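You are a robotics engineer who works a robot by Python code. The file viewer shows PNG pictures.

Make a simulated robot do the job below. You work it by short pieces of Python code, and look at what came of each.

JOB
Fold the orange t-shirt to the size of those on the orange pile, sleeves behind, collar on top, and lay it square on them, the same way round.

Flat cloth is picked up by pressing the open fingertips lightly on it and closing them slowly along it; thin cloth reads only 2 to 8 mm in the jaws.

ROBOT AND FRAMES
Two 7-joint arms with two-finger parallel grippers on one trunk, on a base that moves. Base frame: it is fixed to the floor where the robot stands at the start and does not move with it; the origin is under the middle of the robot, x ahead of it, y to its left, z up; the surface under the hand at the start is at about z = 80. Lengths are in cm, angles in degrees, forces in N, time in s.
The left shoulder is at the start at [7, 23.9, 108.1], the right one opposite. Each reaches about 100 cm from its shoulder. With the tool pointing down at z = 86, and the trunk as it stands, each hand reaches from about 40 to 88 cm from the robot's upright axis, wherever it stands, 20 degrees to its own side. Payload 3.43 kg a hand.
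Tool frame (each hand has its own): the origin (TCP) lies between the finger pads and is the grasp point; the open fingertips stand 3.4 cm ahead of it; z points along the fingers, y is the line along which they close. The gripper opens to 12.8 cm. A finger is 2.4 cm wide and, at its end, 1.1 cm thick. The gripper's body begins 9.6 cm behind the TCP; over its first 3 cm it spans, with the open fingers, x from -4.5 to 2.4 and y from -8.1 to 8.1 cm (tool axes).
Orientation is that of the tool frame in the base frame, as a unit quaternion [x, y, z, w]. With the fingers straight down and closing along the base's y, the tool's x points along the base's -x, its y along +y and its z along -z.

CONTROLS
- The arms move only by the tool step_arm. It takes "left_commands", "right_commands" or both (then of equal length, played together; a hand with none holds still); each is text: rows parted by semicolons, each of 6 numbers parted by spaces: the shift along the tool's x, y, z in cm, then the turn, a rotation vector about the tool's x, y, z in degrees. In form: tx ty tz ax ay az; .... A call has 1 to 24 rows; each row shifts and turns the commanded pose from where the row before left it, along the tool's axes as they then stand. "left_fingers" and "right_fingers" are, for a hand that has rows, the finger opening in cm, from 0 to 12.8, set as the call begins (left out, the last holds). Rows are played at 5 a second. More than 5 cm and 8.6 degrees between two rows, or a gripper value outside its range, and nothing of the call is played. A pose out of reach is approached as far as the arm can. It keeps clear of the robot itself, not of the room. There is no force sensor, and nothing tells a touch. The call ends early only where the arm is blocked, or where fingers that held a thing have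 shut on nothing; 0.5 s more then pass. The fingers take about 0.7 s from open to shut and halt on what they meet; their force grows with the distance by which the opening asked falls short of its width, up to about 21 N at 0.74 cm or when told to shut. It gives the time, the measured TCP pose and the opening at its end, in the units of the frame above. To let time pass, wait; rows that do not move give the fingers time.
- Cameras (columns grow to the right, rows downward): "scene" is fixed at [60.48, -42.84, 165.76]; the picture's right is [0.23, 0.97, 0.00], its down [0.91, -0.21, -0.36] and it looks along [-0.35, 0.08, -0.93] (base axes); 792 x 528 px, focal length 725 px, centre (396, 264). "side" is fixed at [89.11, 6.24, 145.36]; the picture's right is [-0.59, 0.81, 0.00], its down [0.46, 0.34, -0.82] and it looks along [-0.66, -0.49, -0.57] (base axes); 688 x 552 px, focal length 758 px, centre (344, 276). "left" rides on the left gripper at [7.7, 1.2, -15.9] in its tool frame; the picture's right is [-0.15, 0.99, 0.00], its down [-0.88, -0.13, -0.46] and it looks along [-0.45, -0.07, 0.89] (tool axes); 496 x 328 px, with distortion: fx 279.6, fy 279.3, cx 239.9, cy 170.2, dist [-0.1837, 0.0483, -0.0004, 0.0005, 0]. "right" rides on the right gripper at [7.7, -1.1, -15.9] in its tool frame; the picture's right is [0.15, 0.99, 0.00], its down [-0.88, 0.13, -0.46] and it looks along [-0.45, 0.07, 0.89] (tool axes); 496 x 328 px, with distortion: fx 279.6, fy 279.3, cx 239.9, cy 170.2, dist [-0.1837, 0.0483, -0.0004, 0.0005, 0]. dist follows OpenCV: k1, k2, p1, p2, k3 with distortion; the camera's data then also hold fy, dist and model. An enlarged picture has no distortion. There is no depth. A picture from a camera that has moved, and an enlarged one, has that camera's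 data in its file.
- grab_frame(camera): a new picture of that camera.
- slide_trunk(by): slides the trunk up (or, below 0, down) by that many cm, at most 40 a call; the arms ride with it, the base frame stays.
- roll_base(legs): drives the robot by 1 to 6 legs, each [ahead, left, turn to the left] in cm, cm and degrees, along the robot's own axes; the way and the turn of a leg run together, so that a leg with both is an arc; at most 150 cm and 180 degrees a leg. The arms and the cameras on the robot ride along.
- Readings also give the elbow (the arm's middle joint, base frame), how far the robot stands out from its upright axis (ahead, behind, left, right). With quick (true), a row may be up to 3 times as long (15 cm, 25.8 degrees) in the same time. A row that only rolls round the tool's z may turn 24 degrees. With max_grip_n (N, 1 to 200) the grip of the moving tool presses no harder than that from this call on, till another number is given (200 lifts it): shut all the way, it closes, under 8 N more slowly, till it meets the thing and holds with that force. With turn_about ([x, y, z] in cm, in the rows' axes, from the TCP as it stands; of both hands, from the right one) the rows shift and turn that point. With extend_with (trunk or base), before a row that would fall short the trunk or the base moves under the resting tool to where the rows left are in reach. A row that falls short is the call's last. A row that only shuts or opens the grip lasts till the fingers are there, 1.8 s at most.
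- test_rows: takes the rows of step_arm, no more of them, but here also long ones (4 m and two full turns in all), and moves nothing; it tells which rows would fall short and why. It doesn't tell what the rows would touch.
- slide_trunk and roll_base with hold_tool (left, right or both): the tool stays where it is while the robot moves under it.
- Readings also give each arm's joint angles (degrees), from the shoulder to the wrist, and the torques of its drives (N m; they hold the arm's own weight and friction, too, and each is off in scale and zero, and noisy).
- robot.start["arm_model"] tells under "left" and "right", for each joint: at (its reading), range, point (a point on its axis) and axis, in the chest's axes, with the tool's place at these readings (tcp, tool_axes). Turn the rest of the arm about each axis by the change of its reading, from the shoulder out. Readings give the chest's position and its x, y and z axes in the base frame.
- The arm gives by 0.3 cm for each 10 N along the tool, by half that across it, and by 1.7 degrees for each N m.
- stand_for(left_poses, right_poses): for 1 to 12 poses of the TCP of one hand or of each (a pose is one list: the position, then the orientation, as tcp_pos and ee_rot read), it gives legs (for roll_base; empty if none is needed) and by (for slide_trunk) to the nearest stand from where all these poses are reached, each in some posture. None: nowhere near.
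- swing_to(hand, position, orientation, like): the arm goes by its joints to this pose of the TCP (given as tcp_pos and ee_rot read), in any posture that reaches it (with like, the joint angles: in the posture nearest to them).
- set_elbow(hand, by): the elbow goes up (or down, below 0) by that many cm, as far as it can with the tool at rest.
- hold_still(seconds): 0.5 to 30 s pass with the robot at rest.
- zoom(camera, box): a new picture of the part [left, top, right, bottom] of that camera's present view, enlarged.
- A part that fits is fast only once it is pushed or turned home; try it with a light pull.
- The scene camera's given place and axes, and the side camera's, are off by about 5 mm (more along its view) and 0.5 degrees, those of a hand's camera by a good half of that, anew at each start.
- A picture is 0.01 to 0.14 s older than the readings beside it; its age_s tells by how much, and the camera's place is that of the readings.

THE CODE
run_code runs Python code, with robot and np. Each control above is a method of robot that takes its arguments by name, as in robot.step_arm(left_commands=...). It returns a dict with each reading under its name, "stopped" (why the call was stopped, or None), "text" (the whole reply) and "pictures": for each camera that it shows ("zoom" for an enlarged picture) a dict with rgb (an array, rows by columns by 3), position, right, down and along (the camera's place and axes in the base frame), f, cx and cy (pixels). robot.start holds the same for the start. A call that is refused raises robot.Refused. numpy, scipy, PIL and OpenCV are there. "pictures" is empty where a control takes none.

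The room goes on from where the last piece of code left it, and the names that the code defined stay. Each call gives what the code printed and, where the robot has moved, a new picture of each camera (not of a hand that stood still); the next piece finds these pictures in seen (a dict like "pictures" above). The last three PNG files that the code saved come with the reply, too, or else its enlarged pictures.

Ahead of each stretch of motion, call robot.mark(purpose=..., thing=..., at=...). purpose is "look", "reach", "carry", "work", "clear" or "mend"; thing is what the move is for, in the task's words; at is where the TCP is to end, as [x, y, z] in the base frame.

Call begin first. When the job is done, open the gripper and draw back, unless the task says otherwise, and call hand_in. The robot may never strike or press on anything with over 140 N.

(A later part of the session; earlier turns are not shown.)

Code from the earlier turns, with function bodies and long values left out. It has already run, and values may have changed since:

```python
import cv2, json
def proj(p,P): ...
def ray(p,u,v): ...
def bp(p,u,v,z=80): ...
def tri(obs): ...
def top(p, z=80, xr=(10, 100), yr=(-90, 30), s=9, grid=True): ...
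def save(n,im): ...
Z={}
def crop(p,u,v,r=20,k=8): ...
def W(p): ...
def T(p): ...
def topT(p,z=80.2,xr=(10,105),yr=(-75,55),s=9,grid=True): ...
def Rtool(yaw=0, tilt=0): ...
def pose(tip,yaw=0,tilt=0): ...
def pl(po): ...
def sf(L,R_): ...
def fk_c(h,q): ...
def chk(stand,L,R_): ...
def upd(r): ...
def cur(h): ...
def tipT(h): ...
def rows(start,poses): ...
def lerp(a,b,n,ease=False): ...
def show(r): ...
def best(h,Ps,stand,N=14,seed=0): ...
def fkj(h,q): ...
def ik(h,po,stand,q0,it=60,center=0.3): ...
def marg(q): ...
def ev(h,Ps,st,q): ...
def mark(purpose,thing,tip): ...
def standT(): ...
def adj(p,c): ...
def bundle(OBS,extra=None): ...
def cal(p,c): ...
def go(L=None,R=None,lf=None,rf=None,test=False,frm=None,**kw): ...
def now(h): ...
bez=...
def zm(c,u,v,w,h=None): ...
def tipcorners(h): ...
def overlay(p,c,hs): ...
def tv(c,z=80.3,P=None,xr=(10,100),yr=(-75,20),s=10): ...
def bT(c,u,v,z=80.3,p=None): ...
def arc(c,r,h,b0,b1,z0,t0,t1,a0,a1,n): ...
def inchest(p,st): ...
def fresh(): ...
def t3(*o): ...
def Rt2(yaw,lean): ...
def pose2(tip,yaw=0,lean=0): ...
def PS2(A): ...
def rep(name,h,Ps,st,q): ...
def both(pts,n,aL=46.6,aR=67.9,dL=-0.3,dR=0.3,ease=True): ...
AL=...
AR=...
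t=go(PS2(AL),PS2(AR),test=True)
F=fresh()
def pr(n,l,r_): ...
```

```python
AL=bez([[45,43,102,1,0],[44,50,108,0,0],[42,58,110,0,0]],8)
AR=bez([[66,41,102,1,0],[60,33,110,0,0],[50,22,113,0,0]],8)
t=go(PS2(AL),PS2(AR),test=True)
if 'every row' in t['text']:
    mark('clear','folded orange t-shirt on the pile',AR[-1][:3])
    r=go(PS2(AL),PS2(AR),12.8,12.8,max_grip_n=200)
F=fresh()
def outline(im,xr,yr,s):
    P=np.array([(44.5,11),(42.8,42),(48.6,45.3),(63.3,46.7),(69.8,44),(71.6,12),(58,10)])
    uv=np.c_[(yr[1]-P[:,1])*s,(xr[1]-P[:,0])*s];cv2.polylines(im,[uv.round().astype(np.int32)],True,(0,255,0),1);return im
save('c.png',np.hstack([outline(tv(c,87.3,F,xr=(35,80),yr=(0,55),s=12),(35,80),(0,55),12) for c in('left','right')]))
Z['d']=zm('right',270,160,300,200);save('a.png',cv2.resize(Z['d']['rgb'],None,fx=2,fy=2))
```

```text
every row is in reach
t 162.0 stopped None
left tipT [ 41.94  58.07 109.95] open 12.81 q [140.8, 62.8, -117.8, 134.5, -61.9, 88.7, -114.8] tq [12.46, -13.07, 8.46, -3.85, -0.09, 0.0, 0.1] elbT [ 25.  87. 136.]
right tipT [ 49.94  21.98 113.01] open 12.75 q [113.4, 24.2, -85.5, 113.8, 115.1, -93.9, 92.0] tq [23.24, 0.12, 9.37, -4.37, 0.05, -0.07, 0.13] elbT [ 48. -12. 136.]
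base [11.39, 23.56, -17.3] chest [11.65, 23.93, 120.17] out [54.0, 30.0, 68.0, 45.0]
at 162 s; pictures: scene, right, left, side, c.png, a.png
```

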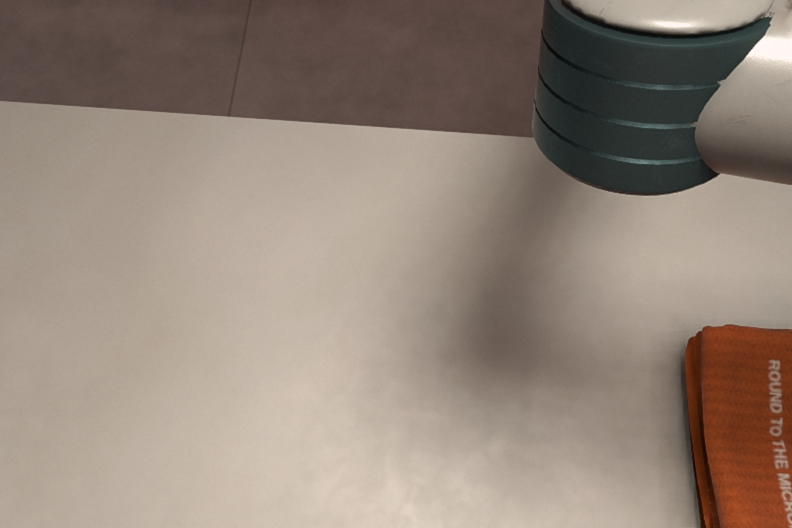

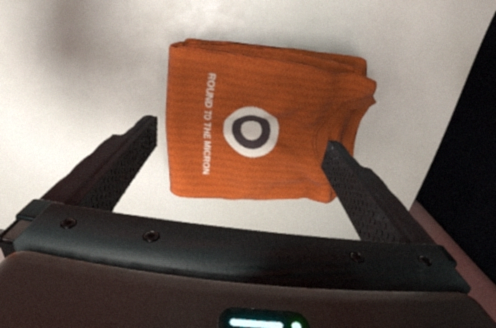

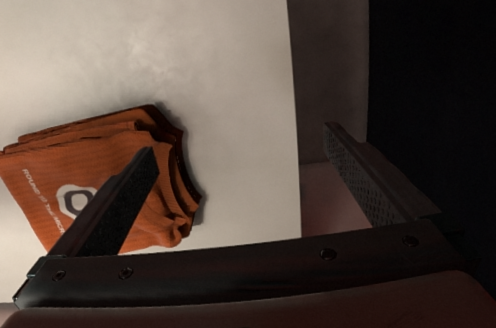

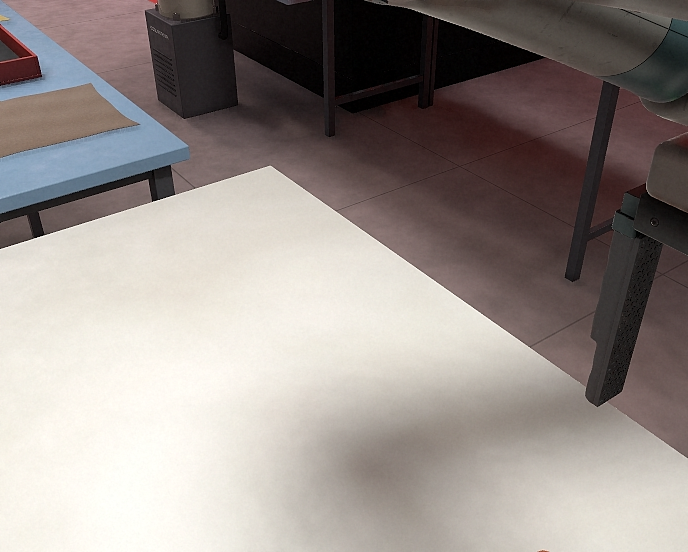

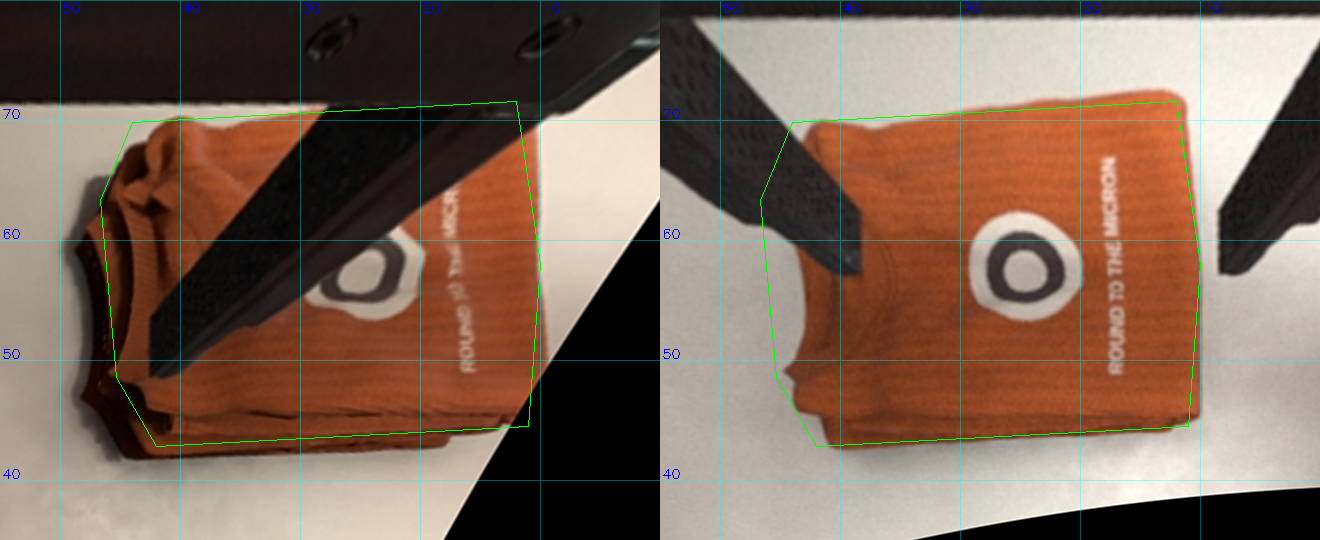

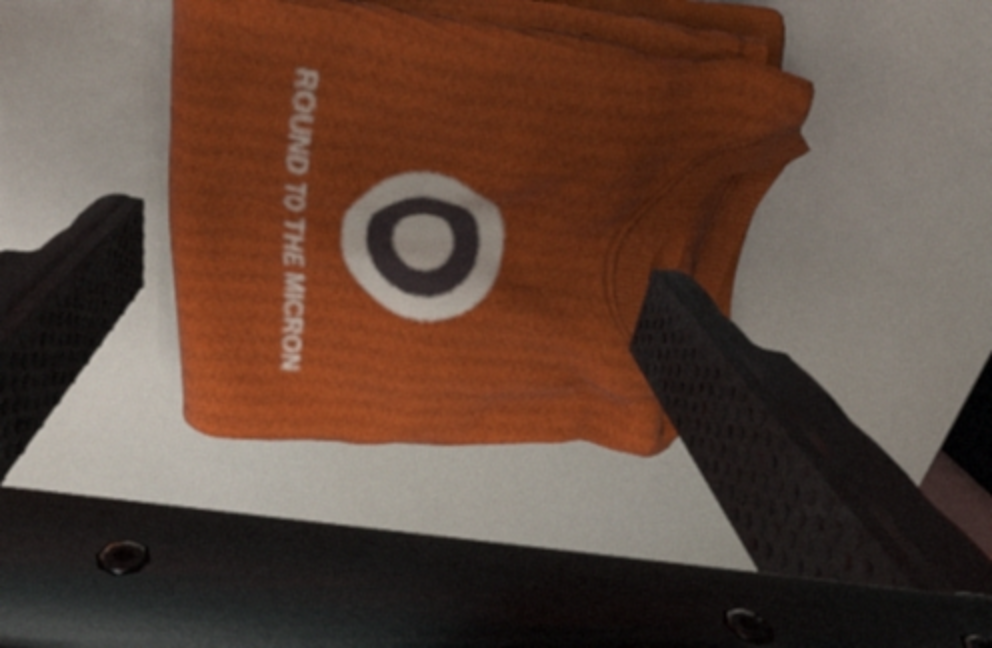

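Request:
hand_in()

```text
Handed in.
```

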